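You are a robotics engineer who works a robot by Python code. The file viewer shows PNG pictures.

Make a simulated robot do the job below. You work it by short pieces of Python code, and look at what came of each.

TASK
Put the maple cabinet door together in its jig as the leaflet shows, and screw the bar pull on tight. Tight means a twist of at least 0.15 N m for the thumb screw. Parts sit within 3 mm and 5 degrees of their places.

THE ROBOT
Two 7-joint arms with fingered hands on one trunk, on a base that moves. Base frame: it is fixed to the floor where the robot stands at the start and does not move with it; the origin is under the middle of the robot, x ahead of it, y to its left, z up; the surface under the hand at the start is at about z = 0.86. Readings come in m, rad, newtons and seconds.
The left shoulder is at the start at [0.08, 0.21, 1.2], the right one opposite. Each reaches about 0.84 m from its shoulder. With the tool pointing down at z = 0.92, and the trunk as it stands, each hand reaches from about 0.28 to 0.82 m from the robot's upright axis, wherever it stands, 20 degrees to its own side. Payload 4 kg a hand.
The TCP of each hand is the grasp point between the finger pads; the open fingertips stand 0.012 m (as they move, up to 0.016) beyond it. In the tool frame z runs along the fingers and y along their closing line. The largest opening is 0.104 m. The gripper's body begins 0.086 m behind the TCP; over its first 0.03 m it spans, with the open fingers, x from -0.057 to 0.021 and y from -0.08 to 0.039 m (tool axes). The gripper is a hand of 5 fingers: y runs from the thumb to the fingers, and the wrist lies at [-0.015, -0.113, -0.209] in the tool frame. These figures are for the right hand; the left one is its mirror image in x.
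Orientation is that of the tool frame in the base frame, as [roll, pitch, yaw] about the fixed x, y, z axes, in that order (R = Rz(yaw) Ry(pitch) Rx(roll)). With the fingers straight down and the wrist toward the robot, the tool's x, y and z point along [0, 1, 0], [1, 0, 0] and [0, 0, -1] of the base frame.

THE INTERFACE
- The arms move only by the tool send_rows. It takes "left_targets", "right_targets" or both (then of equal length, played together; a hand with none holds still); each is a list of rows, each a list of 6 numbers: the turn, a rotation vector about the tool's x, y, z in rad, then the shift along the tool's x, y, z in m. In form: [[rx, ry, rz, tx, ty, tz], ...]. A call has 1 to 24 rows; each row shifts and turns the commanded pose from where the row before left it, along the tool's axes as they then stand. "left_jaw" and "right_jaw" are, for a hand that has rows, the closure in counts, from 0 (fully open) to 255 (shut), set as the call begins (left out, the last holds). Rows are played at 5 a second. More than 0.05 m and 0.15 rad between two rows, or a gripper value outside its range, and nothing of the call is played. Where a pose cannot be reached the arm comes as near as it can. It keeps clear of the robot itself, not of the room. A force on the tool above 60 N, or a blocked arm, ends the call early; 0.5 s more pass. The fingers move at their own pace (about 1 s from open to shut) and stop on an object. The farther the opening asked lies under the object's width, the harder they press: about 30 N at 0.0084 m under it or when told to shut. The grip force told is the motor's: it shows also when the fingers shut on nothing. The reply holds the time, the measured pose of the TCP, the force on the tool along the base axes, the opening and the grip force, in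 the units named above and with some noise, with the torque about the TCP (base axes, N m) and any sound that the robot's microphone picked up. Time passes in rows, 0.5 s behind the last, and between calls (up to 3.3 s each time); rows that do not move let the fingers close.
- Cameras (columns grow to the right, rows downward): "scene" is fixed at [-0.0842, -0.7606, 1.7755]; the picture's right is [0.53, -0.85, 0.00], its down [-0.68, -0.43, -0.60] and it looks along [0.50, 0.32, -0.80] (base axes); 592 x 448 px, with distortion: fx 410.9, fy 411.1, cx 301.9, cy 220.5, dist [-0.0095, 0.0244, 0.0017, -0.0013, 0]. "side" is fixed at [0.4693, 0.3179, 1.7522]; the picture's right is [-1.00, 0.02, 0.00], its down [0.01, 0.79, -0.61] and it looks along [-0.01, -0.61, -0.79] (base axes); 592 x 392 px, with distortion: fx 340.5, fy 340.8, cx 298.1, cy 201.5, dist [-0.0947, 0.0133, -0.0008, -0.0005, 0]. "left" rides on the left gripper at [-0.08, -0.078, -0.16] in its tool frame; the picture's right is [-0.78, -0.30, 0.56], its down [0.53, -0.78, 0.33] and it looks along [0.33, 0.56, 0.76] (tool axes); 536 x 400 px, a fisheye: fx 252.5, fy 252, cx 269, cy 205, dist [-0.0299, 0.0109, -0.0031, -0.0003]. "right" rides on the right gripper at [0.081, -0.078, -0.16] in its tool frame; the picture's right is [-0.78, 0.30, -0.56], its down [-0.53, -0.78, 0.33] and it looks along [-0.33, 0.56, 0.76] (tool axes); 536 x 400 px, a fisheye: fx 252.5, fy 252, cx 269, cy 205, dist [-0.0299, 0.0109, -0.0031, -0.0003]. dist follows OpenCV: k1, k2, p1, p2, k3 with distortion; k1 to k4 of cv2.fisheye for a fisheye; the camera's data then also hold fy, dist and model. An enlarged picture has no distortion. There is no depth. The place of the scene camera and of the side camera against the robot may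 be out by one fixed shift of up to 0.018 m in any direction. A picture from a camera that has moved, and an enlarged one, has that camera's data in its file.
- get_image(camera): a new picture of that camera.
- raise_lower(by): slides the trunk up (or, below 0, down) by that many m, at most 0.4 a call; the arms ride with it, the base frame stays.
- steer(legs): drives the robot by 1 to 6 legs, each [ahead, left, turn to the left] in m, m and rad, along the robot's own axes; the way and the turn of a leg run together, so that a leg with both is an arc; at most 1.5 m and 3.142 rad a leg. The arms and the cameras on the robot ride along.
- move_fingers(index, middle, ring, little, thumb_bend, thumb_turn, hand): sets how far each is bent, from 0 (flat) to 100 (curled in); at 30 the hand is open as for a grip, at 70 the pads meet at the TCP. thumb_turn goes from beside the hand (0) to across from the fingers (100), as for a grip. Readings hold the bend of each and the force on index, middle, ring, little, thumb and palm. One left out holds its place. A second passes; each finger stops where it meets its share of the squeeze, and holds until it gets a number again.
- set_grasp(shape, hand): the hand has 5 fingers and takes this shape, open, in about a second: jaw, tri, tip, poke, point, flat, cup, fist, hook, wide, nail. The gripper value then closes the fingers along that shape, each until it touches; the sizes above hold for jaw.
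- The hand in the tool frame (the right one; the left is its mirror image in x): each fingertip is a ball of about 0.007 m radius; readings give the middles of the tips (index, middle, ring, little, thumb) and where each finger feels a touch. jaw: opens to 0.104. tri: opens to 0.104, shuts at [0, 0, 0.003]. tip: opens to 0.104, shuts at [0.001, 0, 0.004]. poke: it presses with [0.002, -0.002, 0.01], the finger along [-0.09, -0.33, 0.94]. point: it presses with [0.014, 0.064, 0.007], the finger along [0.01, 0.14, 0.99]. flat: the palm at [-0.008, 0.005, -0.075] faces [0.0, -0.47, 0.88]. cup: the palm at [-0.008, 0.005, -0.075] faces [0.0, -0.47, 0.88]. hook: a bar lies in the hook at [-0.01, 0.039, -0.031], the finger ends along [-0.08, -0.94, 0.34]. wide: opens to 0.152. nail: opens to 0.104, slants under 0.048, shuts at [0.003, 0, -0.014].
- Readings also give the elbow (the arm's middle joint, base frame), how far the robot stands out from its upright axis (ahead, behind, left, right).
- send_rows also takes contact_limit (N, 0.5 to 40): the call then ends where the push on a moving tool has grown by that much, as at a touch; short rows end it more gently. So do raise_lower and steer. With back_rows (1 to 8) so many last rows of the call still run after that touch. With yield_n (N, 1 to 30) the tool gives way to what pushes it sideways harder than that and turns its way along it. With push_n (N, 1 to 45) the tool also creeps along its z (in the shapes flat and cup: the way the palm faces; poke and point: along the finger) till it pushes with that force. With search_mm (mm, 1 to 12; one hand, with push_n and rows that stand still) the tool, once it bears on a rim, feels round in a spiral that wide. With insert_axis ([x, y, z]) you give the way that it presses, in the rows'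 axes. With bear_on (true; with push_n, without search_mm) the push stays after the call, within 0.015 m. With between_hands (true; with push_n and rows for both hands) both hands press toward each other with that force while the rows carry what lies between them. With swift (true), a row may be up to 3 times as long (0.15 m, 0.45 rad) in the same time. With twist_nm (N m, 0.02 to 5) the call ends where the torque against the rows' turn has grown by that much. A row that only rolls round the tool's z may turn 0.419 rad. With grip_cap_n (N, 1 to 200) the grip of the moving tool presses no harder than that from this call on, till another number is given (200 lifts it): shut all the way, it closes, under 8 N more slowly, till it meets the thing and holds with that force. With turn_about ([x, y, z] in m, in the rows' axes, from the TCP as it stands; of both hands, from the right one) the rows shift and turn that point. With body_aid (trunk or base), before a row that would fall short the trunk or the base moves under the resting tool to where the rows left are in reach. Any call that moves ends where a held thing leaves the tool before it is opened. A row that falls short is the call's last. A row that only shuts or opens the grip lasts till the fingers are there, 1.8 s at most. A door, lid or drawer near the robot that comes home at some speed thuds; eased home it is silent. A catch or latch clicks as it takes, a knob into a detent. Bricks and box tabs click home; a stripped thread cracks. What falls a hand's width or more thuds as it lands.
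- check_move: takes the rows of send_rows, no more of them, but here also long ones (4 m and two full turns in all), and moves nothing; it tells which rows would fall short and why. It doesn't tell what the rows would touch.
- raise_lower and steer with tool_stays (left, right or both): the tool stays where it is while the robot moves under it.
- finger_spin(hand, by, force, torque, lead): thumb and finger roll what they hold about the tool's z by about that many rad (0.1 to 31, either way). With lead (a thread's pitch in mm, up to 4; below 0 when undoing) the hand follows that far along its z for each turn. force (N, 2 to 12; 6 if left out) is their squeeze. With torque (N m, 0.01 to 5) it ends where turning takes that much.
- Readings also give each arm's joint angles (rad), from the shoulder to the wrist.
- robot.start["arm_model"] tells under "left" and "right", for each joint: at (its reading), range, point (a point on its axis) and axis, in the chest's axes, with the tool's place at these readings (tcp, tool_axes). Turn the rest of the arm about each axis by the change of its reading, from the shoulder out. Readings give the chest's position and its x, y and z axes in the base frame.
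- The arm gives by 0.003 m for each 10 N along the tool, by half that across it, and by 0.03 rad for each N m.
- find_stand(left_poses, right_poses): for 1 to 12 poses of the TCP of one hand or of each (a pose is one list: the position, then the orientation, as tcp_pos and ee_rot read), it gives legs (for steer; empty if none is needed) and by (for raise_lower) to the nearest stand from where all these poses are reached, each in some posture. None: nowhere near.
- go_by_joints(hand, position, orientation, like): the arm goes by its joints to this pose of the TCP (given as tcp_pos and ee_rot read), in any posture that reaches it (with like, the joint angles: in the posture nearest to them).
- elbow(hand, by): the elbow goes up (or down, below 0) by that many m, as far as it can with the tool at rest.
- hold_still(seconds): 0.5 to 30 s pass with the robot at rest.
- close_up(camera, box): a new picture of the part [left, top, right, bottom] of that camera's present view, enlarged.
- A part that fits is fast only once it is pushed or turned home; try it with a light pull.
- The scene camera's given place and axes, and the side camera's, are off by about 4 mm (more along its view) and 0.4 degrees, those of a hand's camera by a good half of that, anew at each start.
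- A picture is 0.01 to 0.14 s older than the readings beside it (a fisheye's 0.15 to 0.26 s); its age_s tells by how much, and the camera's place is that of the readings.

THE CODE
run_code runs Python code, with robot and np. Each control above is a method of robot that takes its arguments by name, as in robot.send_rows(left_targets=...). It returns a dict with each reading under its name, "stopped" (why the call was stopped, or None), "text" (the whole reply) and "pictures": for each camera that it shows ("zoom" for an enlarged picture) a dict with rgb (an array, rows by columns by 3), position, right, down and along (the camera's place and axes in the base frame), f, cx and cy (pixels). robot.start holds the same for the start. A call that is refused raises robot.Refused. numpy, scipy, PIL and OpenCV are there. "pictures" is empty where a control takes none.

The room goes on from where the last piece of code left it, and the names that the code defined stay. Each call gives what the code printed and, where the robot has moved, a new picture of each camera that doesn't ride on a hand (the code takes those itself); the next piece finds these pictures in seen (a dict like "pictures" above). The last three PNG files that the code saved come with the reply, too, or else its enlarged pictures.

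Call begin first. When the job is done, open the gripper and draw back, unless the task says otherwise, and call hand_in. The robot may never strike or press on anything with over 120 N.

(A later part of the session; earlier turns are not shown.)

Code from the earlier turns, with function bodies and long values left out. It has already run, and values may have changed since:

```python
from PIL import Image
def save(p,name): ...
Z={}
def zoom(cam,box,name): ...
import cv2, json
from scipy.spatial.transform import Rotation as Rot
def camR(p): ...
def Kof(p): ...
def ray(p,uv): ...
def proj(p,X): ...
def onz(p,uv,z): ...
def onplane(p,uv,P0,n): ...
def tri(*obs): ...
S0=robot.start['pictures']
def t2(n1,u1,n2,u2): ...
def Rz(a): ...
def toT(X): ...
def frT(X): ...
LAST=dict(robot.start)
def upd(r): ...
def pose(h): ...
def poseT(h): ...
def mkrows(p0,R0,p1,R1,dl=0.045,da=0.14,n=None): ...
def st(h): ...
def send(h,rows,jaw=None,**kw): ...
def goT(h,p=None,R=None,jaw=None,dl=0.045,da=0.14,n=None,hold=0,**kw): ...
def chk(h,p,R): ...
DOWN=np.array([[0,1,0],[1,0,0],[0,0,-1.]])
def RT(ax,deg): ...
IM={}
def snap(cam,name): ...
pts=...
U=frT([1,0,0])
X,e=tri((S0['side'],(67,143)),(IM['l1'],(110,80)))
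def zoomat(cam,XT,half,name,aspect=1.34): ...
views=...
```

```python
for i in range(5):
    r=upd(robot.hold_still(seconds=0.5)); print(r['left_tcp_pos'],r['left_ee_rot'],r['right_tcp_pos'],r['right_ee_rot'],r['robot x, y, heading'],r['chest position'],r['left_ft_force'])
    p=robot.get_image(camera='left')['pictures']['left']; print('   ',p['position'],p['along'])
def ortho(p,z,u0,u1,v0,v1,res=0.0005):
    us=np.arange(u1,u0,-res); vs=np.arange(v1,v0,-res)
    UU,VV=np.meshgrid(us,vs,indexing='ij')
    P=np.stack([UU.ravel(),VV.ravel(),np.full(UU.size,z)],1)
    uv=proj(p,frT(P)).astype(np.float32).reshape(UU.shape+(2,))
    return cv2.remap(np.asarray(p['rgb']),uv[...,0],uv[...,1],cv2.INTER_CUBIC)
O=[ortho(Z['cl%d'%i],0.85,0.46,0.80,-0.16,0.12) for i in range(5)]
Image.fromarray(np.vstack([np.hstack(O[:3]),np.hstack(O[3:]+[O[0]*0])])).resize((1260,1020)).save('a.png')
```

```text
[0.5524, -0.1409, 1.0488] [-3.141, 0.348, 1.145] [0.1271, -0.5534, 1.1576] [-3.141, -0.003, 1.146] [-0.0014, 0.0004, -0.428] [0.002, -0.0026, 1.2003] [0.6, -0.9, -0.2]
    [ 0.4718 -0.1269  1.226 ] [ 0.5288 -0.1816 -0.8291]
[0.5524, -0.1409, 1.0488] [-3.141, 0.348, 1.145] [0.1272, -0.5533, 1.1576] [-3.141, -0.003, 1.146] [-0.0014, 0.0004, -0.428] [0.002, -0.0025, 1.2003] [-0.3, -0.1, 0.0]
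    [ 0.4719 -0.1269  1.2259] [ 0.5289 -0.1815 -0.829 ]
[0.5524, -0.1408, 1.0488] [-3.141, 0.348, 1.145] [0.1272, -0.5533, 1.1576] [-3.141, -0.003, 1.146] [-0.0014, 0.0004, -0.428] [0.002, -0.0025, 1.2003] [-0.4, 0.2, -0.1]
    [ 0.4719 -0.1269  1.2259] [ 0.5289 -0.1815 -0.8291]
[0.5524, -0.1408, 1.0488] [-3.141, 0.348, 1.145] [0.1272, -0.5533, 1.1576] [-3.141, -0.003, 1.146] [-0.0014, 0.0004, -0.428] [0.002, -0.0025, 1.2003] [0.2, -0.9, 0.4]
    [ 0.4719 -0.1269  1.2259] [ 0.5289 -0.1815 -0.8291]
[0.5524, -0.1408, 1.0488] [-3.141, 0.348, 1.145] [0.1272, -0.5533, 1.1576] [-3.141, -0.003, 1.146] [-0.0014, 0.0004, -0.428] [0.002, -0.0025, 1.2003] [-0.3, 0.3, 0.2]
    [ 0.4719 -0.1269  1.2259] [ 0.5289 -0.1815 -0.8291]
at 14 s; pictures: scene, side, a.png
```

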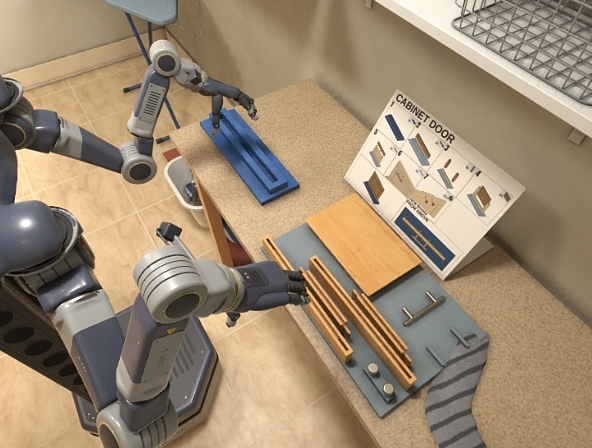

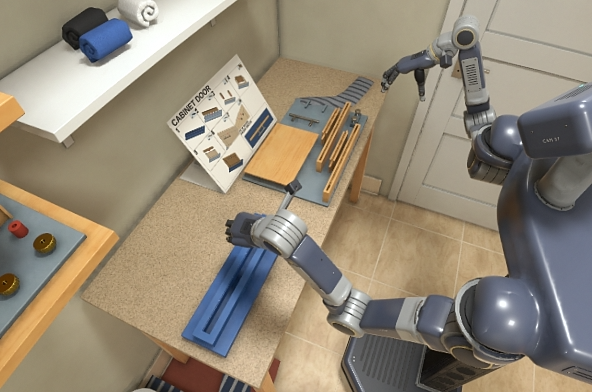

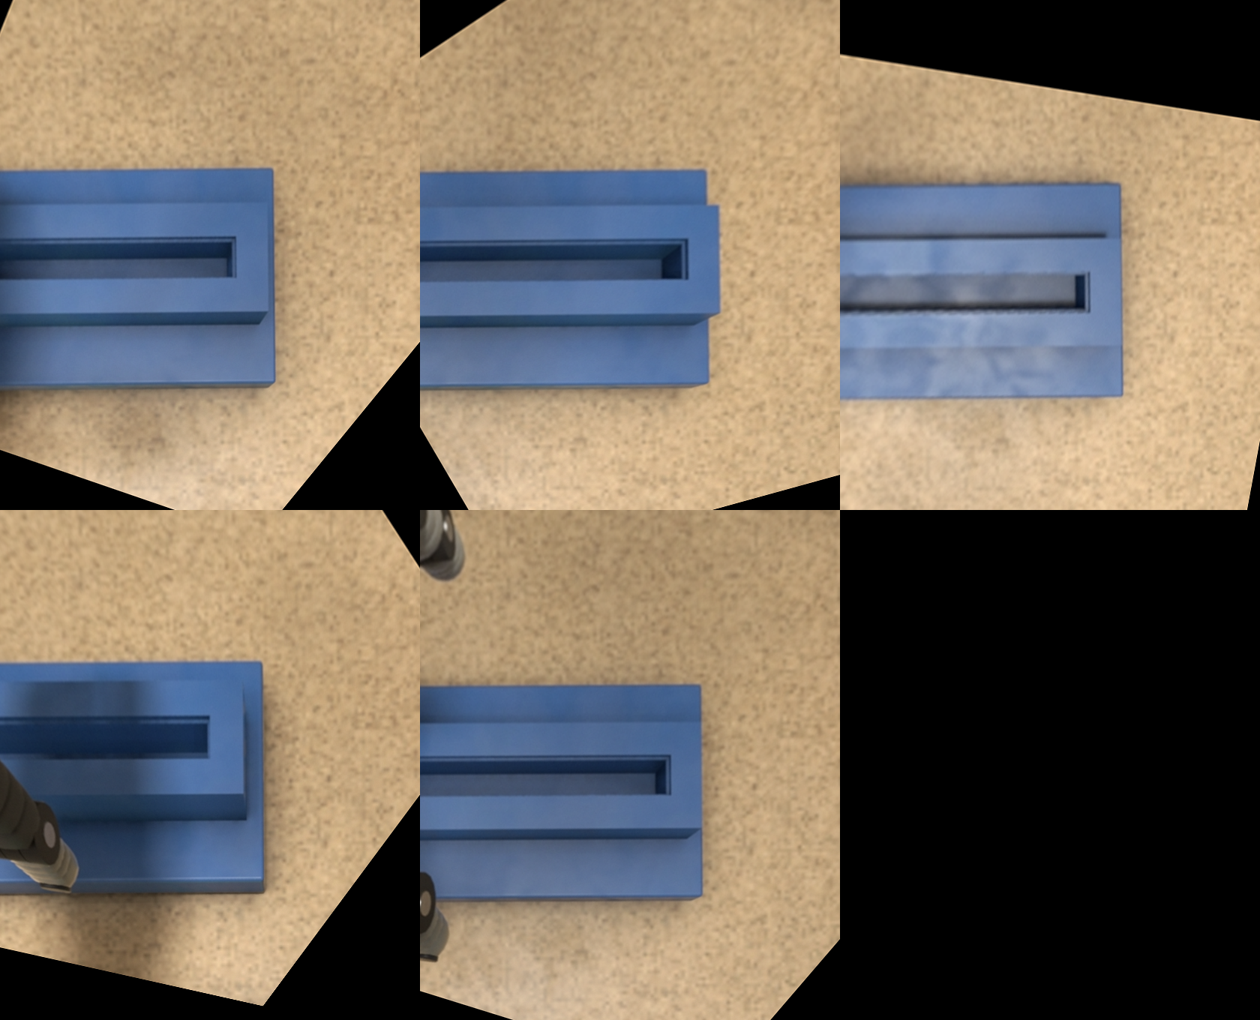

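```python
goT('left',[0.52,0.33,1.03],DOWN,hold=2); st('left')
zoomat('left',[0.61,0.30,0.88],75,'cl5')
goT('left',[0.42,0.36,1.08],DOWN,hold=2); st('left')
views=[([0.56,-0.12,1.02],RT('z',0)@DOWN),
       ([0.60,-0.18,1.03],RT('z',35)@DOWN),
       ([0.62,-0.12,1.04],RT('z',-20)@RT('y',10)@DOWN),
       ([0.56,-0.04,1.00],RT('y',-20)@DOWN),
       ([0.56,-0.10,1.05],RT('x',20)@DOWN)]
goT('right',[0.5,-0.25,1.1],DOWN)
for i,(p,R) in enumerate(views):
    c=chk('right',p,R)['text']; print(c.split('\n')[0])
    if not c.startswith('every'): continue
    goT('right',p,R,hold=2); st('right')
    zoomat('right',[0.62,-0.03,0.88],75,'cr%d'%i)
```

```text
left T [0.5173 0.3302 1.0326] x [-0.     1.    -0.002] y [1.    0.    0.004] z [ 0.004 -0.002 -1.   ] F [-0.6 -0.4  0.5] M [-0.   -0.02 -0.06] open 0.1036 grip 0.0 ff [0.1, 0.0, 0.0, 0.0, 0.0, 0.0] stopped None
left T [0.4215 0.3598 1.0793] x [-0.     1.    -0.003] y [1.    0.    0.004] z [ 0.004 -0.003 -1.   ] F [-0.7 -0.4  0.4] M [ 0.02  0.01 -0.01] open 0.1036 grip 0.0 ff [0.0, 0.0, 0.1, 0.0, 0.1, 0.1] stopped None
every row is in reach
right T [ 0.5578 -0.1203  1.0228] x [-0.001  1.     0.002] y [1.    0.001 0.006] z [ 0.006  0.002 -1.   ] F [ 0.2 -0.4  0.3] M [-0.02 -0.01  0.  ] open 0.1037 grip 0.0 ff [0.0, 0.0, 0.0, 0.0, 0.0, 0.0] stopped None
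every row is in reach
right T [ 0.6006 -0.1804  1.0296] x [-0.57   0.821 -0.004] y [ 0.821  0.57  -0.002] z [ 0.001 -0.004 -1.   ] F [ 0.6  0.9 -0.7] M [ 0.02 -0.01 -0.02] open 0.1037 grip 0.0 ff [0.0, 0.0, 0.0, 0.0, 0.0, 0.0] stopped None
every row is in reach
right T [ 0.6181 -0.1176  1.0394] x [0.344 0.939 0.004] y [ 0.925 -0.338 -0.172] z [-0.16   0.063 -0.985] F [0.6 0.5 0.6] M [-0.01 -0.02  0.  ] open 0.1037 grip 0.0 ff [0.1, 0.0, 0.0, 0.1, 0.0, 0.0] stopped None
every row is in reach
right T [ 0.5597 -0.0411  1.0006] x [-0.     1.    -0.003] y [0.941 0.001 0.339] z [ 0.339 -0.003 -0.941] F [ 0.9  0.1 -0.1] M [ 0.01 -0.03  0.  ] open 0.1037 grip 0.1 ff [0.0, 0.1, 0.1, 0.0, 0.1, 0.0] stopped None
every row is in reach
right T [ 0.5623 -0.1012  1.0478] x [-0.002  0.94   0.34 ] y [ 1.     0.003 -0.001] z [-0.002  0.34  -0.94 ] F [-0.1  0.5  0. ] M [-0.   -0.01  0.02] open 0.1037 grip 0.0 ff [0.1, 0.0, 0.1, 0.1, 0.1, 0.0] stopped None
at 28 s; pictures: scene, side, cr2.png, cr3.png, cr4.png
```

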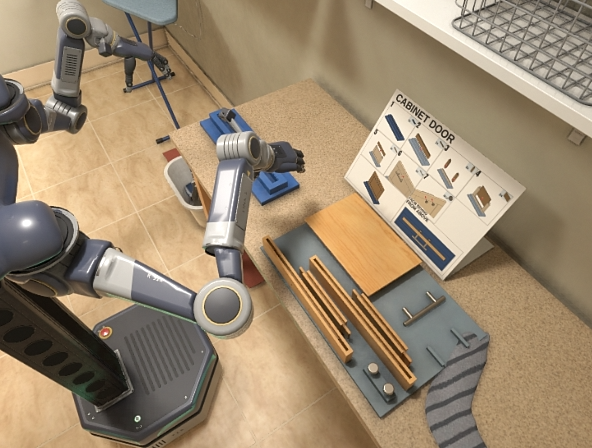

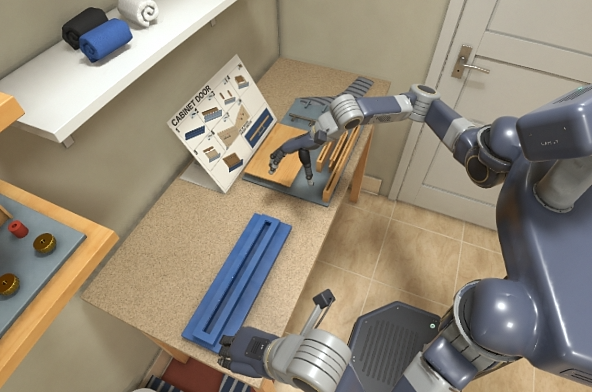

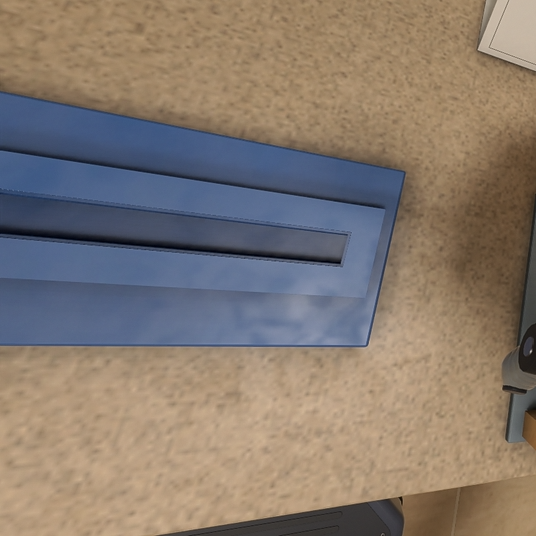

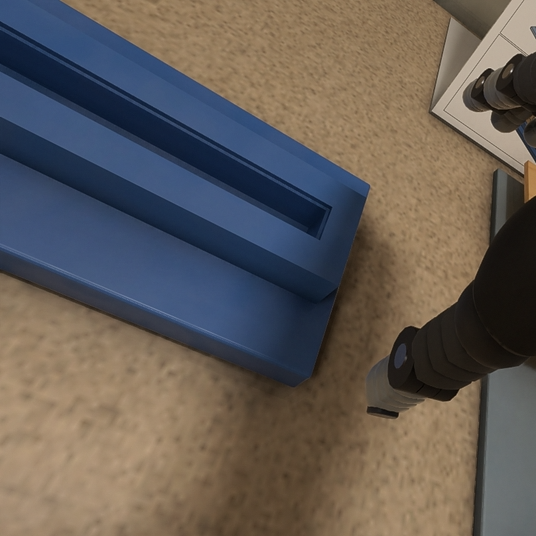

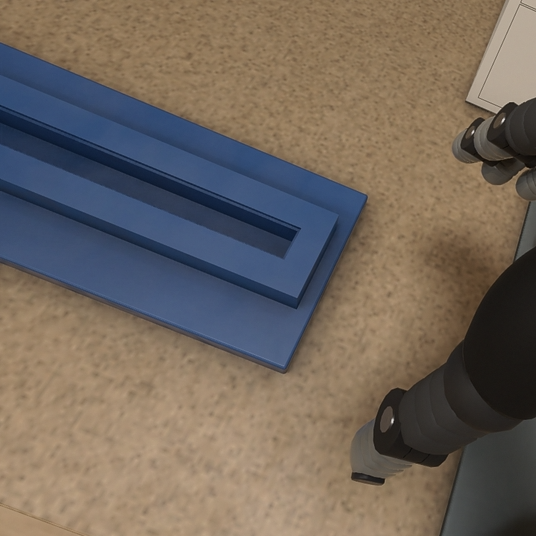

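```python
from scipy.optimize import least_squares
names=['cl%d'%i for i in range(5)]+['cr%d'%i for i in range(5)]
z0=0.855; u0,u1,v0,v1,res=0.45,0.80,-0.16,0.14,0.0005
def hp(im):
    g=cv2.cvtColor(im,cv2.COLOR_RGB2GRAY).astype(np.float32)
    return (cv2.GaussianBlur(g,(0,0),1.2)-cv2.GaussianBlur(g,(0,0),6))/(cv2.GaussianBlur(g,(0,0),6)+5)
OR={n:ortho(Z[n],z0,u0,u1,v0,v1,res) for n in names}
def valid(im):
    im=cv2.GaussianBlur(im,(0,0),2).astype(int); return ((im[...,0]>im[...,2]+15)&(im[...,0]>80)).astype(np.uint8)
HP={n:hp(OR[n]) for n in names}; VA={n:valid(OR[n]) for n in names}
def subpix(c,j,i):
    dy=0.5*(c[j-1,i]-c[j+1,i])/(c[j-1,i]-2*c[j,i]+c[j+1,i]); dx=0.5*(c[j,i-1]-c[j,i+1])/(c[j,i-1]-2*c[j,i]+c[j,i+1]); return dy,dx
M=[]; w=24; s=24
H,W=HP['cl0'].shape
for a in range(len(names)):
  for b in range(a+1,len(names)):
    A,B=names[a],names[b]
    for r0 in range(w+s,H-w-s,40):
      for c0 in range(w+s,W-w-s,40):
        if VA[A][r0-w:r0+w+1,c0-w:c0+w+1].min()==0 or VA[B][r0-w:r0+w+1,c0-w:c0+w+1].min()==0: continue
        c=cv2.matchTemplate(HP[B][r0-w-s:r0+w+s+1,c0-w-s:c0+w+s+1],HP[A][r0-w:r0+w+1,c0-w:c0+w+1],cv2.TM_CCOEFF_NORMED)
        j,i=np.unravel_index(c.argmax(),c.shape)
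        if c[j,i]<0.6 or min(i,j)<1 or max(i,j)>2*s-1: continue
        dy,dx=subpix(c,j,i)
        PA=[u1-r0*res,v1-c0*res,z0]; PB=[u1-(r0+j-s+dy)*res,v1-(c0+i-s+dx)*res,z0]
        M.append((A,B,proj(Z[A],frT(PA))[0],proj(Z[B],frT(PB))[0]))
print(len(M))
def corr(p,d):
    # d: 6 numbers in the camera's axes (rot, shift)
    q=dict(p); R=camR(p); R2=Rot.from_rotvec(d[:3]).as_matrix().T@R
    q['position']=np.array(p['position'])+R.T@d[3:6]; q['right'],q['down'],q['along']=R2; return q
def rays_pin(p,uv):
    d=np.c_[(uv[:,0]-p['cx'])/p['f'],(uv[:,1]-p['cy'])/p['f'],np.ones(len(uv))]@camR(p); return d
from collections import defaultdict
G=defaultdict(list)
for A,B,ua,ub in M: G[(A,B)].append(np.r_[ua,ub])
G={k:np.array(v) for k,v in G.items()}
def resid(x):
    C={n:corr(Z[n],x[0:6] if n[1]=='l' else x[6:12]) for n in names}; out=[]
    for (A,B),m in G.items():
        P=[]
        for n,uv in((A,m[:,:2]),(B,m[:,2:])):
            d=rays_pin(C[n],uv); o=C[n]['position']; P.append(o+d*((x[12]-o[2])/d[:,2])[:,None])
        out.append((P[0]-P[1])[:,:2].ravel()*1000)
    return np.r_[np.concatenate(out),x[:12]*30]
x0=np.r_[np.zeros(12),z0]
print('before',np.median(np.abs(resid(x0))))
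sol=least_squares(resid,x0,loss='soft_l1',f_scale=0.2,x_scale=1e-3)
print(sol.x*1000,np.median(np.abs(sol.fun)),np.percentile(np.abs(sol.fun),90))
CAL={'left':sol.x[:6],'right':sol.x[6:12]}
```

```text
3550
before 2.646405534128704
[ 13.7243   0.8284   4.7208  -4.4715   2.9891  -0.424   -8.4776   7.0808   1.6927   1.3655  -2.545   -6.2173 861.0186] 0.4614848485149231 1.2856100146288745
at 28 s; pictures: none, as the robot has not moved
```

```python
def resid2(x,sv=(0.002,0.0007),full=False):
    C={n:corr(Z[n],(x[0:6] if n[1]=='l' else x[6:12])+x[13+6*i:19+6*i]) for i,n in enumerate(names)}; out=[]
    for (A,B),m in G.items():
        P=[]
        for n,uv in((A,m[:,:2]),(B,m[:,2:])):
            d=rays_pin(C[n],uv); o=C[n]['position']; P.append(o+d*((x[12]-o[2])/d[:,2])[:,None])
        out.append((P[0]-P[1])[:,:2].ravel()*1000)
    o=np.concatenate(out)
    if full: return o
    o=np.sign(o)*np.sqrt(2*(np.sqrt(1+(o/0.15)**2)-1))/2
    return np.r_[o,x[:12]/np.tile([.0044]*3+[.0025]*3,2),x[13:]/np.tile([sv[0]]*3+[sv[1]]*3,len(names))]
x0=np.r_[sol.x,np.zeros(6*len(names))]
sol2=least_squares(resid2,x0,x_scale=1e-3,max_nfev=40)
print(sol2.x[:13]*1000); print(sol2.x[13:].reshape(-1,6)*1000); o=resid2(sol2.x,full=True); print(np.median(abs(o)),np.percentile(abs(o),90))
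for n in names:
    p,R=Z[n]['tcp']; print(n,R.T@(Z[n]['position']-p),(R.T@camR(Z[n]).T)[:,2],Z[n]['f'],Z[n]['cx'],Z[n]['cy'])
```

```text
[  1.8218  -1.3384   2.095   -2.4597  -0.1764   1.9535  -3.7174   0.5244  -2.8346   1.7235  -1.2363  -2.009  860.7431]
[[ 0.5137 -0.4541  0.7581  0.1865 -0.3425  0.4611]
 [ 1.6806  0.992   0.3219  0.1587 -0.2119 -0.9118]
 [ 0.3314  0.2125  2.1905  0.5335  1.3573  0.0513]
 [-2.2141  1.0096 -1.4231 -0.61    0.3398  0.5704]
 [ 0.0649 -2.0292 -1.4145 -0.4574 -1.1534 -0.0182]
 [ 0.275  -1.7941 -1.3597  0.1434 -0.8314  0.3326]
 [ 0.8394  1.1655  0.2064 -0.0473 -0.5078 -0.0103]
 [-2.5382  0.4889  2.3785 -0.4182 -0.0152 -0.0064]
 [ 0.4406  1.4939 -0.6408 -0.7723  0.6279  0.0923]
 [ 0.2238 -1.2483 -1.1683  1.2254  0.6319 -0.5654]]
0.021390525146880446 0.061170309246044725
cl0 [-0.0787 -0.0801 -0.1599] [0.336  0.5543 0.7615] 452.8 -18.2 307.7
cl1 [-0.0787 -0.0774 -0.1593] [0.3352 0.5528 0.7629] 430.1 -8.6 407.1
cl2 [-0.0809 -0.0786 -0.1599] [0.3339 0.5567 0.7606] 229.3 44.3 44.3
cl3 [-0.082  -0.0785 -0.1605] [0.3342 0.5563 0.7608] 511.0 66.6 137.1
cl4 [-0.0803 -0.0792 -0.1593] [0.3348 0.5568 0.7602] 511.8 40.6 201.2
cr0 [ 0.0805 -0.0773 -0.1598] [-0.3355  0.5558  0.7606] 468.3 545.1 296.7
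cr1 [ 0.0791 -0.0786 -0.1595] [-0.3332  0.5574  0.7605] 444.7 542.9 378.9
cr2 [ 0.081  -0.0763 -0.161 ] [-0.3339  0.5562  0.761 ] 391.7 575.1 168.3
cr3 [ 0.0809 -0.0768 -0.1596] [-0.3346  0.557   0.7601] 511.0 461.8 123.5
cr4 [ 0.0814 -0.0774 -0.1605] [-0.3318  0.5553  0.7626] 536.3 451.0 175.5
at 28 s; pictures: none, as the robot has not moved
```

```python
goT('right',[0.56,-0.30,1.04],DOWN); print(LAST['time'],poseT('right')[0],LAST['chest position'])
for i in range(3):
    r=robot.get_image(camera='right'); print(r.keys(), r.get('time'), toT(r['pictures']['right']['position']))
for i in range(8):
    r=upd(robot.hold_still(seconds=0.5)); print(r['time'],poseT('right')[0],r['right_ee_rot'],r['chest position'])
```

```text
29.7 [ 0.5614 -0.3006  1.0409] [0.0025, -0.0013, 1.1981]
dict_keys(['stopped', 'text', 'taken', 'pictures']) None [ 0.4831 -0.2207  1.2016]
dict_keys(['stopped', 'text', 'taken', 'pictures']) None [ 0.4831 -0.2207  1.2016]
dict_keys(['stopped', 'text', 'taken', 'pictures']) None [ 0.4831 -0.2207  1.2016]
30.2 [ 0.5616 -0.3005  1.0411] [-3.139, -0.006, 1.15] [0.0026, -0.0012, 1.1981]
30.7 [ 0.5617 -0.3004  1.0411] [-3.139, -0.006, 1.15] [0.0026, -0.0012, 1.1981]
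31.2 [ 0.5616 -0.3004  1.0411] [-3.139, -0.006, 1.15] [0.0026, -0.0012, 1.1981]
31.7 [ 0.5616 -0.3004  1.0411] [-3.139, -0.006, 1.15] [0.0026, -0.0012, 1.1981]
32.2 [ 0.5616 -0.3004  1.0411] [-3.139, -0.006, 1.15] [0.0026, -0.0012, 1.1981]
32.7 [ 0.5616 -0.3004  1.0411] [-3.139, -0.006, 1.15] [0.0026, -0.0012, 1.1981]
33.2 [ 0.5616 -0.3004  1.0411] [-3.139, -0.006, 1.15] [0.0026, -0.0012, 1.1981]
33.7 [ 0.5616 -0.3004  1.0411] [-3.139, -0.006, 1.15] [0.0026, -0.0012, 1.1981]
at 34 s; pictures: scene, side
```

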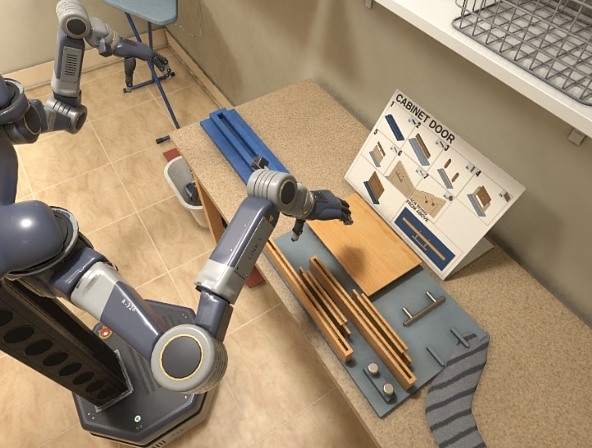

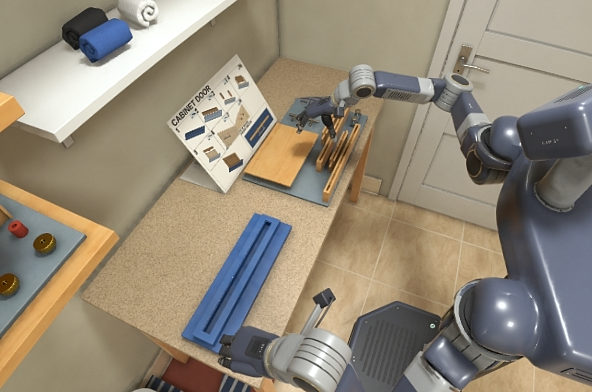

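```python
Z0={n:dict(Z[n]) for n in names}
mean={}
for h in 'lr':
    ns=[n for n in names if n[1]==h]
    t=np.mean([Z0[n]['tcp'][1].T@(Z0[n]['position']-Z0[n]['tcp'][0]) for n in ns],0)
    Rm=Rot.from_matrix([Z0[n]['tcp'][1].T@camR(Z0[n]).T for n in ns]).mean().as_matrix()
    mean[h]=(t,Rm); print(h,t,Rm)
for n in names:
    p,R=Z0[n]['tcp']; t,Rm=mean[n[1]]
    q=dict(Z0[n]); q['position']=p+R@t; q['right'],q['down'],q['along']=(R@Rm).T; Z[n]=q
s3=least_squares(resid,np.r_[np.zeros(12),0.86],loss='soft_l1',f_scale=0.2,x_scale=1e-3)
print(s3.x*1000,np.median(np.abs(s3.fun)),np.percentile(np.abs(s3.fun),90))
s4=least_squares(resid2,np.r_[s3.x,np.zeros(60)],x_scale=1e-3,max_nfev=40)
print(s4.x[:13]*1000); print(s4.x[13:].reshape(-1,6)*1000); print(s4.cost,sol2.cost)
for n in names: Z[n]=Z0[n]
```

```text
l [-0.0801 -0.0788 -0.1598] [[-0.7761  0.5344  0.3348]
 [-0.2956 -0.7773  0.5554]
 [ 0.5571  0.3321  0.7612]]
r [ 0.0806 -0.0773 -0.1601] [[-0.7758 -0.5355 -0.3338]
 [ 0.2965 -0.7763  0.5563]
 [-0.557   0.3326  0.761 ]]
[  4.8807  -2.8814   4.9561  -0.4688   1.7574   2.8334  -4.5043   0.4129   1.1576   0.6703   0.3341  -1.1565 859.5984] 0.5501165710884715 2.059754512690465
[  1.8508  -1.2985   2.1886  -2.5695   1.4399   3.317   -3.7594   0.5598  -2.7452  -0.6859  -1.2684  -1.3684 861.3483]
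[[-1.0684 -0.8963 -0.683  -0.6084  1.4172  0.159 ]
 [-1.0885  2.3644  2.0967 -0.002  -0.664   0.2361]
 [ 2.0904  0.2467  1.6537  0.9589  0.906   0.2813]
 [-0.9315  0.9755 -1.6579 -0.3179 -0.8605 -0.5437]
 [ 1.3742 -2.9515 -0.9581 -0.2319 -0.6914  0.1277]
 [-0.9919 -0.4961 -1.4195 -0.0916 -0.7927  0.3029]
 [ 2.1411  1.3067  0.572   0.2337 -0.1959  0.6274]
 [-2.713   0.4461  0.0618 -0.1417 -0.0739 -0.5328]
 [ 0.844   2.7803 -1.5086 -0.5724  0.3205  0.0856]
 [-0.0535 -3.9237  1.7291  0.5203  0.6449 -0.5897]]
323.2762385259705 321.8180327735537
at 34 s; pictures: none, as the robot has not moved
```

```python
CAL={'left':sol2.x[:6],'right':sol2.x[6:12]}
def C(n,raw=False):
    p=IM[n] if raw else Z[n]
    return corr(p,CAL[p['cam']]) if p.get('cam') in CAL else p
def triT(*obs):
    X,e=tri(*[(C(n),uv) for n,uv in obs]); return toT(X),(e*1000).round(1)
zoomat('right',[0.54,-0.28,0.89],75,'p0')
goT('right',[0.58,-0.48,1.02],DOWN,hold=2); st('right')
zoomat('right',[0.54,-0.42,0.89],75,'p1')
goT('right',[0.58,-0.66,1.02],DOWN,hold=2); st('right')
zoomat('right',[0.55,-0.58,0.89],75,'p2')
```

```text
right T [ 0.5763 -0.4785  1.0193] x [ 0.004  1.    -0.001] y [ 1.    -0.004  0.007] z [ 0.007 -0.001 -1.   ] F [-0.1  0.2  0.8] M [-0.   -0.01 -0.02] open 0.1037 grip 0.0 ff [0.0, 0.1, 0.0, 0.0, 0.0, 0.0] stopped None
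right T [ 0.5792 -0.6534  1.0216] x [ 0.001  1.    -0.004] y [ 1.    -0.001 -0.004] z [-0.004 -0.004 -1.   ] F [ 0.2 -0.4 -0.2] M [ 0.05  0.01 -0.02] open 0.1037 grip 0.1 ff [0.0, 0.1, 0.0, 0.1, 0.0, 0.1] stopped None
at 38 s; pictures: scene, side, p0.png, p1.png, p2.png
```

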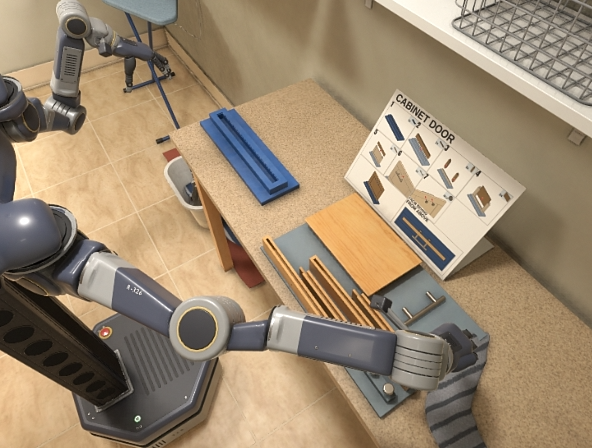

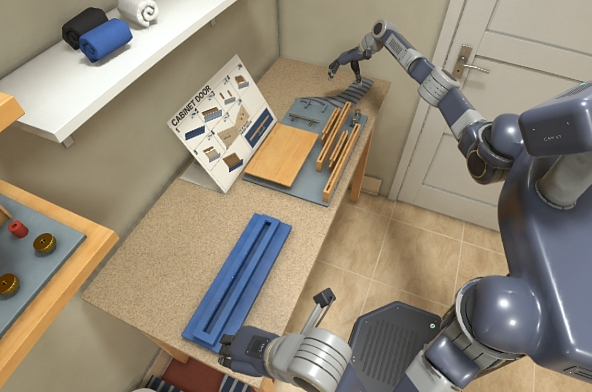

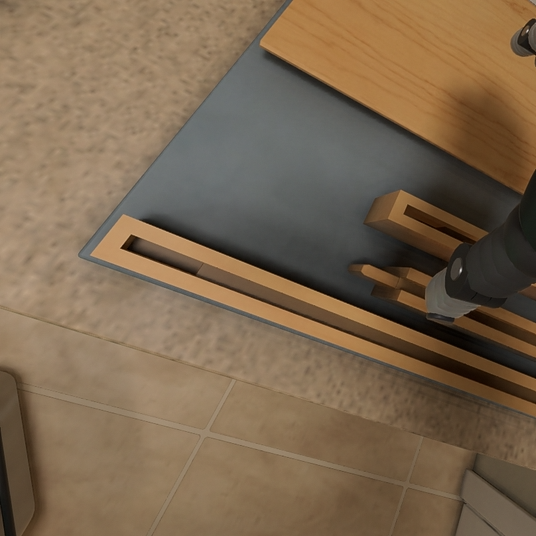

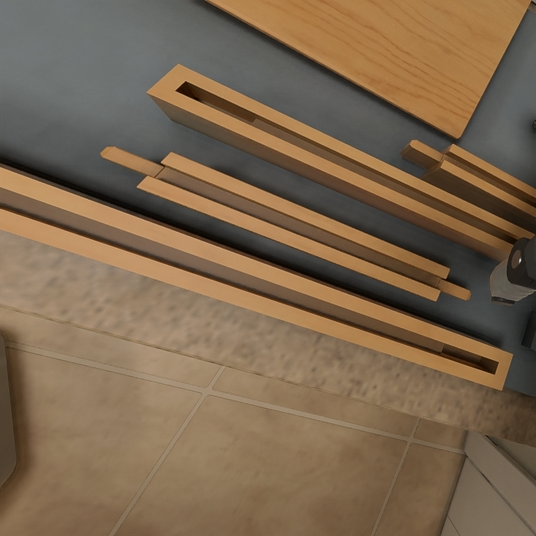

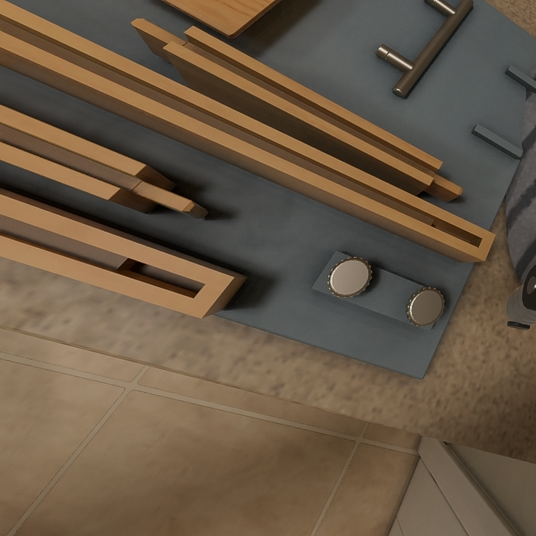

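```python
print('B right back top',triT(('p1',(513,353)),('p2',(236,274))))
print('B right front top',triT(('p1',(501,390)),('p2',(201,319))))
print('A left back top',triT(('p0',(401,190)),('p1',(179,64))))
print('A left front top',triT(('p0',(388,218)),('p1',(147,92))))
print('R1 left back top',triT(('p0',(409,267)),('p1',(171,152))))
print('R1 right front top',triT(('p1',(437,301)),('p2',(113,200))))
print('R2 left back top',triT(('p1',(453,143)),('p2',(191,26))))
print('panel rf',triT(('p1',(459,137)),('p2',(231,36))))
from PIL import ImageDraw
def orthoG(n,z,u0,u1,v0,v1,res=0.0004,step=0.01,raw=False):
    im=Image.fromarray(ortho(C(n,raw),z,u0,u1,v0,v1,res)); d=ImageDraw.Draw(im)
    for u in np.arange(np.ceil(u0/step-1e-6)*step,u1,step):
        y=(u1-u)/res; d.line([(0,y),(8,y)],fill=(0,255,0)); d.text((10,y-5),'%.3f'%u,fill=(0,255,0))
        for v in np.arange(np.ceil(v0/step-1e-6)*step,v1,step):
            x=(v1-v)/res; d.point([(x,y),(x-1,y),(x+1,y),(x,y-1),(x,y+1)],fill=(0,255,0))
    for v in np.arange(np.ceil(v0/(2*step)-1e-6)*2*step,v1,2*step):
        x=(v1-v)/res; d.line([(x,0),(x,8)],fill=(0,255,0)); d.text((x-14,10),'%.3f'%v,fill=(0,255,0))
    return im
def vstack(ims,name):
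    W=max(i.size[0] for i in ims); o=Image.new('RGB',(W,sum(i.size[1] for i in ims))); y=0
    for i in ims: o.paste(i,(0,y)); y+=i.size[1]
    o.save(name)
vstack([orthoG(n,0.911,0.46,0.64,-0.68,-0.15) for n in('p0','p1','p2')],'a.png')
```

```text
B right back top (array([ 0.4919, -0.544 ,  0.9263]), array([1., 1.]))
B right front top (array([ 0.4718, -0.5442,  0.9253]), array([0.4, 0.4]))
A left back top (array([ 0.5579, -0.3019,  0.9265]), array([0.7, 0.7]))
A left front top (array([ 0.5395, -0.3019,  0.9264]), array([0.6, 0.6]))
R1 left back top (array([ 0.5199, -0.3273,  0.925 ]), array([0.4, 0.4]))
R1 right front top (array([ 0.5029, -0.4838,  0.9247]), array([0.5, 0.5]))
R2 left back top (array([ 0.5921, -0.4473,  0.9272]), array([0.2, 0.2]))
panel rf (array([ 0.6066, -0.4536,  0.9052]), array([0.4, 0.4]))
at 38 s; pictures: a.png
```

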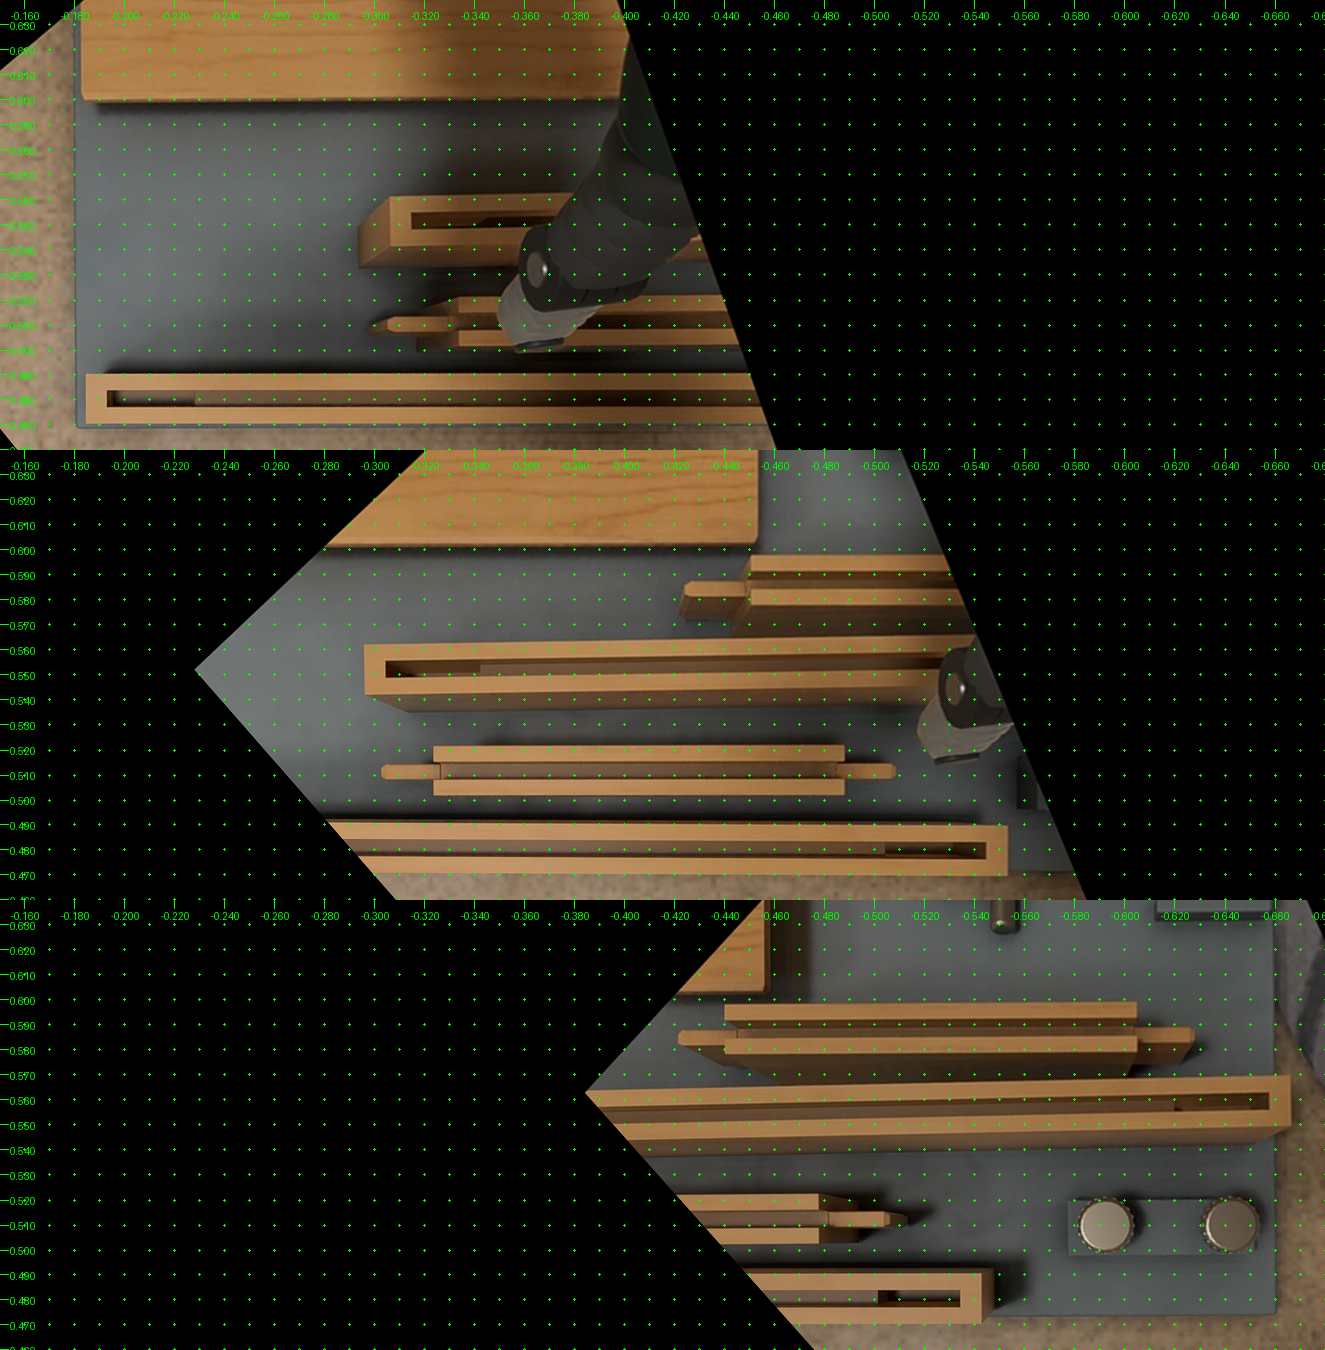

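```python
from scipy.ndimage import map_coordinates, gaussian_filter
def boxedges(lo,hi):
    E=[]
    for ax in range(3):
        o=[a for a in range(3) if a!=ax]
        for s in(lo,hi):
            for t in(lo,hi):
                a=np.zeros(3);b=np.zeros(3);a[ax]=lo[ax];b[ax]=hi[ax];a[o[0]]=b[o[0]]=s[o[0]];a[o[1]]=b[o[1]]=t[o[1]];E.append((a,b))
    return E
def rect(x0,x1,y0,y1,z):
    P=[np.array(p,float) for p in((x0,y0,z),(x1,y0,z),(x1,y1,z),(x0,y1,z))]
    return [(P[i],P[(i+1)%4]) for i in range(4)]
def hidden(o,P,boxes):
    h=np.zeros(len(P),bool)
    for (c,R,lo,hi) in boxes:
        oo=R.T@(o-c); D=(P-c)@R-oo; D=np.where(abs(D)<1e-9,1e-9,D)
        t0=(np.array(lo)+3e-4-oo)/D; t1=(np.array(hi)-3e-4-oo)/D
        tn=np.minimum(t0,t1).max(1); tf=np.maximum(t0,t1).min(1)
        h|=(tn<tf)&(tn<1)&(tf>0)
    return h
def samples(E,step=0.004,ns=None):
    P=[];D=[];N=[]
    for k,(a,b) in enumerate(E):
        n=ns[k] if ns is not None else int(min(40,max(3,np.linalg.norm(b-a)/step))); N.append(n)
        t=(np.arange(n)+1)/(n+1); P.append(a+t[:,None]*(b-a)); D.append(np.tile((b-a)/np.linalg.norm(b-a),(n,1)))
    return np.vstack(P),np.vstack(D),N
def getpic(n): return n if isinstance(n,dict) else C(n)
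def efit(model,x0,sig,views,occl=[],ranges=(8,5,3,2),thr=2.5,out=None,vs=0.0,verbose=True):
    # model(x)->(edges,boxes) in table frame; vs: sigma of per-view shift
    x0=np.array(x0,float); sig=np.array(sig,float); pics=[getpic(v) for v in views]; nx=len(x0)
    y=np.zeros(nx+3*len(pics)); ns=samples(model(x0)[0])[2]
    gs=[gaussian_filter(np.asarray(p['rgb']).astype(float),(0.8,0.8,0)) for p in pics]
    sh=lambda y,i:y[nx+3*i:nx+3*i+3]*vs
    for rg in ranges:
        E,B=model(x0+y[:nx]*sig); P,D,_=samples(E,ns=ns); obs=[]
        for i,p in enumerate(pics):
            o=toT(p['position']); Pi=P+sh(y,i)
            uv=proj(p,frT(Pi)); t=proj(p,frT(Pi+D*1e-3))-uv; t/=np.linalg.norm(t,axis=1)[:,None]+1e-9; nr=np.c_[-t[:,1],t[:,0]]
            H,W=p['rgb'].shape[:2]
            ok=~hidden(o-sh(y,i),P,list(B)+list(occl))&(uv[:,0]>rg+2)&(uv[:,0]<W-rg-3)&(uv[:,1]>rg+2)&(uv[:,1]<H-rg-3)&(((frT(Pi)-p['position'])@np.array(p['along']))>0.005)
            idx=np.where(ok)[0]; s=np.arange(-rg-0.5,rg+0.51,0.25)
            prof=0
            for dt in(-2,0,2):
                Q=uv[idx,None,:]+nr[idx,None,:]*s[None,:,None]+t[idx,None,:]*dt
                prof=prof+np.stack([map_coordinates(gs[i][...,c],[Q[...,1],Q[...,0]],order=1,mode='nearest') for c in range(3)],-1)/3
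            g=np.linalg.norm(prof[:,4:]-prof[:,:-4],axis=2)/np.sqrt(3); sm=s[2:-2]
            j=(g*np.exp(-0.5*(sm/(rg*0.9))**2)).argmax(1) if len(idx) else np.array([],int)
            j2=j.copy()
            for _ in range(4):
                for k in range(len(j2)):
                    if 0<j2[k]<len(sm)-1: j2[k]+=np.argmax(g[k,j2[k]-1:j2[k]+2])-1
            good=(g[np.arange(len(j2)),j2]>thr)&(j2>0)&(j2<len(sm)-1) if len(idx) else np.array([],bool)
            obs.append((idx[good],(uv[idx]+nr[idx]*sm[j2][:,None])[good],nr[idx][good],idx))
        def f(y):
            P,_,_=samples(model(x0+y[:nx]*sig)[0],ns=ns); r=[]
            for i,(p,(idx,q,nr,_)) in enumerate(zip(pics,obs)):
                if len(idx): r.append(((proj(p,frT(P[idx]+sh(y,i)))-q)*nr).sum(1))
            r=np.concatenate(r); c=max(0.5,rg/4); f.r=r
            return np.r_[np.sign(r)*np.sqrt(np.log1p((r/c)**2))*0.7,y]
        y=least_squares(f,y,max_nfev=15).x; f(y)
    x=x0+y[:nx]*sig
    if verbose: print('n',len(f.r),'med px',np.median(abs(f.r)).round(2),'x',x,('shifts',(y[nx:]*vs*1000).round(1)) if vs else '')
    if out:
        P,_,_=samples(model(x)[0],ns=ns); ims=[]
        for i,(p,ob) in enumerate(zip(pics,obs)):
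            im=Image.fromarray(np.asarray(p['rgb'])).copy(); d=ImageDraw.Draw(im)
            if len(ob[3]):
                for u,v in proj(p,frT(P[ob[3]]+sh(y,i))): d.rectangle([u-0.5,v-0.5,u+0.5,v+0.5],fill=(0,255,0))
            ims.append(im)
        grid(ims,out)
    return x
def grid(ims,name,nc=None):
    ims=[Image.fromarray(np.asarray(getpic(i)['rgb'])) if isinstance(i,(str,dict)) else i for i in ims]
    nc=nc or (len(ims) if len(ims)<=3 else (2 if len(ims)==4 else 3)); w=max(i.size[0] for i in ims); h=max(i.size[1] for i in ims)
    o=Image.new('RGB',(w*nc,h*((len(ims)+nc-1)//nc)))
    for k,i in enumerate(ims): o.paste(i,((k%nc)*w,(k//nc)*h))
    o.save(name)
def place(E,c,R): return [(c+R@a,c+R@b) for a,b in E]
def rv(x): return Rot.from_rotvec(x).as_matrix()
# stile frame: x thickness, y length, z up (groove side), origin at the middle of the grooved face
def stile_model(c,R,L,T,Hh,g,e):
    lo,hi=[-T/2,-L/2,-Hh],[T/2,L/2,0]
    return place(boxedges(lo,hi)+rect(-g/2,g/2,-L/2+e,L/2-e,0),c,R),[(c,R,lo,hi)]
def mA(x): return stile_model(x[:3],Rz(x[3]),*x[4:])
I3=np.eye(3)
occ=[(np.array([0.511,-0.4055,0.926]),I3,[-.01,-.08,-.055],[.01,.08,0]),(np.array([0.583,-0.526,0.926]),I3,[-.01,-.08,-.055],[.01,.08,0])]
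xB=efit(mA,[0.481,-0.364,0.926,0,0.36,0.0195,0.05,0.0065,0.008],[.003,.003,.003,.02,.005,.002,.005,.002,.002],['p0','p1','p2'],occ,vs=0.0007,out='b.png')
xA=efit(mA,[0.5525,-0.481,0.926,0.02,0.36,0.0195,0.05,0.0065,0.008],[.003,.003,.003,.02,.005,.002,.005,.002,.002],['p0','p1','p2'],occ,vs=0.0007,out='c.png')
```

```text
n 347 med px 0.26 x [ 0.4815 -0.365   0.926  -0.0014  0.3583  0.019   0.0521  0.0065  0.0081] ('shifts', array([-0.7, -0.1, -0.1,  0.1, -0.1, -0. ,  0.6,  0.1,  0.1]))
n 386 med px 0.24 x [ 0.5523 -0.4809  0.9267  0.0201  0.3589  0.019   0.0515  0.0065  0.0079] ('shifts', array([-0.6, -0.1, -0.2,  0.1,  0.1, -0.3,  0.5,  0. ,  0.6]))
at 38 s; pictures: b.png, c.png
```

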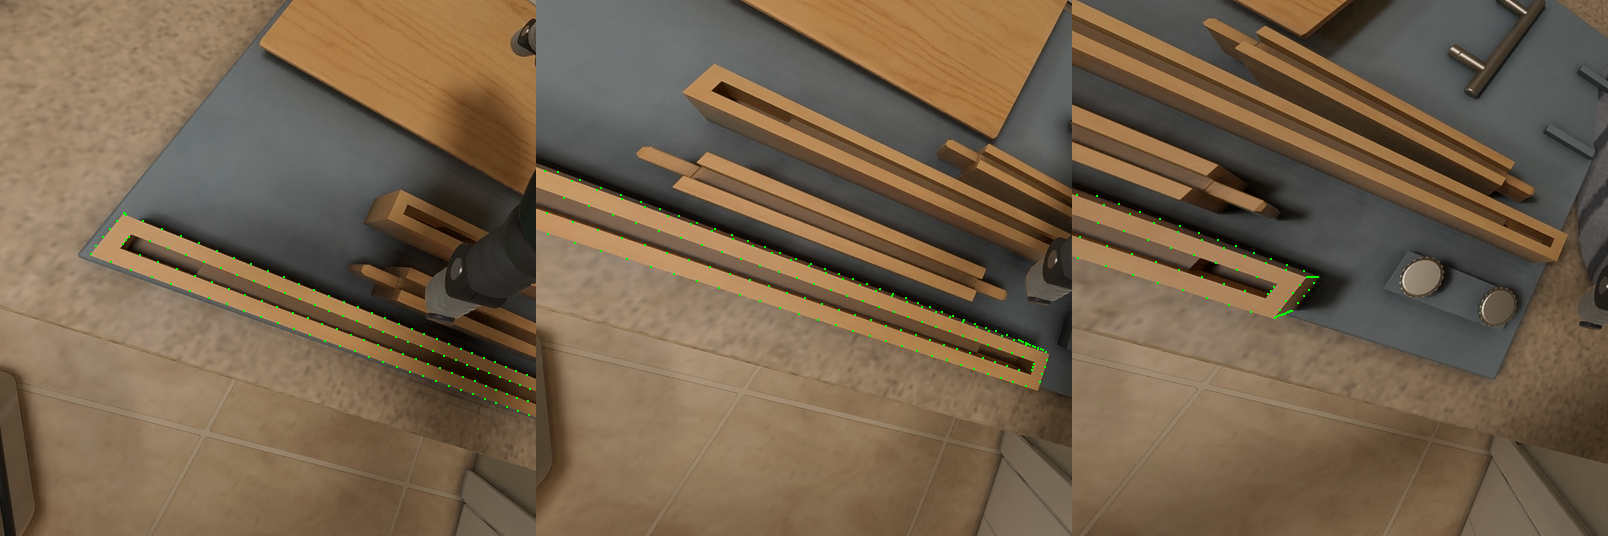

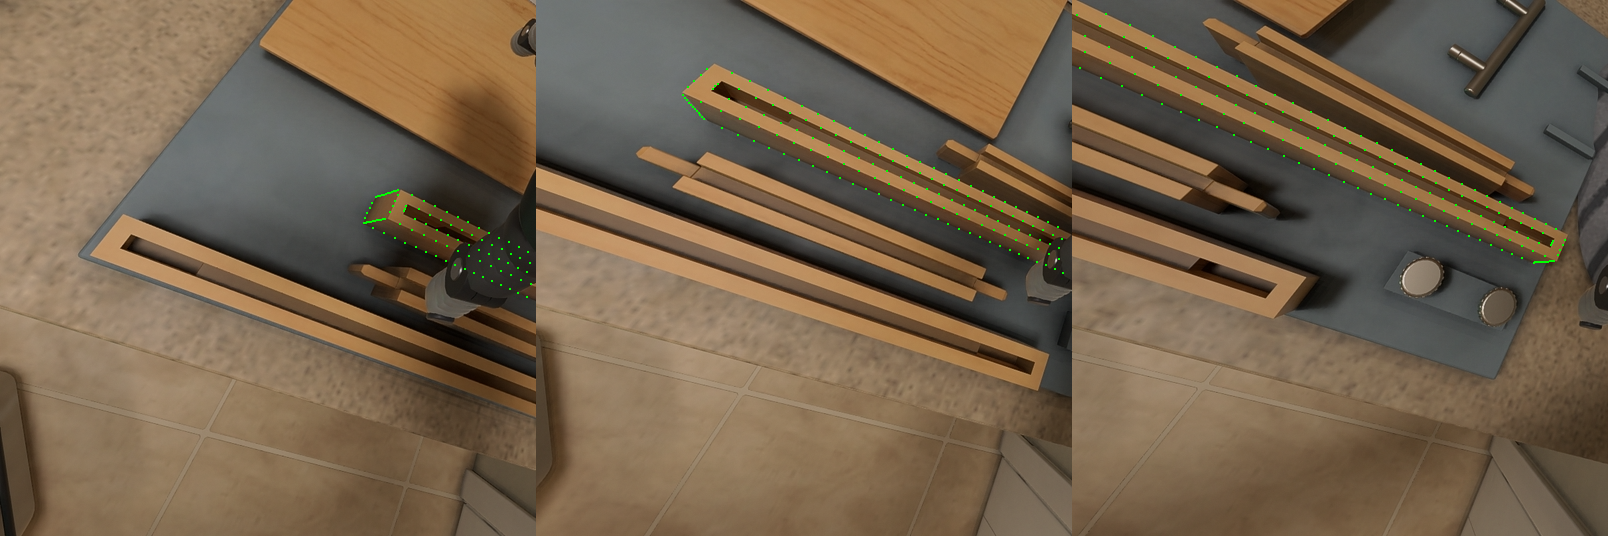

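```python
zoomat('right',[0.51,-0.615,0.89],22,'s0')
zoomat('right',[0.68,-0.54,0.88],32,'s1')
zoomat('right',[0.50,-0.51,0.91],24,'s2')
goT('right',[0.48,-0.55,0.97],RT('y',-25)@DOWN,hold=2); st('right')
zoomat('right',[0.472,-0.365,0.90],40,'s3')
zoomat('right',[0.51,-0.615,0.89],26,'s4')
zoomat('right',[0.53,-0.48,0.9],90,'s5')
grid(['s0','s1','s2','s3','s4','s5'],'a.png')
```

```text
right T [ 0.4819 -0.5497  0.9689] x [0.004 1.    0.   ] y [ 0.906 -0.004  0.423] z [ 0.423 -0.002 -0.906] F [ 0.2  0.5 -0.4] M [-0.01 -0.03  0.  ] open 0.1037 grip 0.0 ff [0.0, 0.0, 0.0, 0.1, 0.0, 0.0] stopped None
at 40 s; pictures: scene, side, s4.png, s5.png, a.png
```

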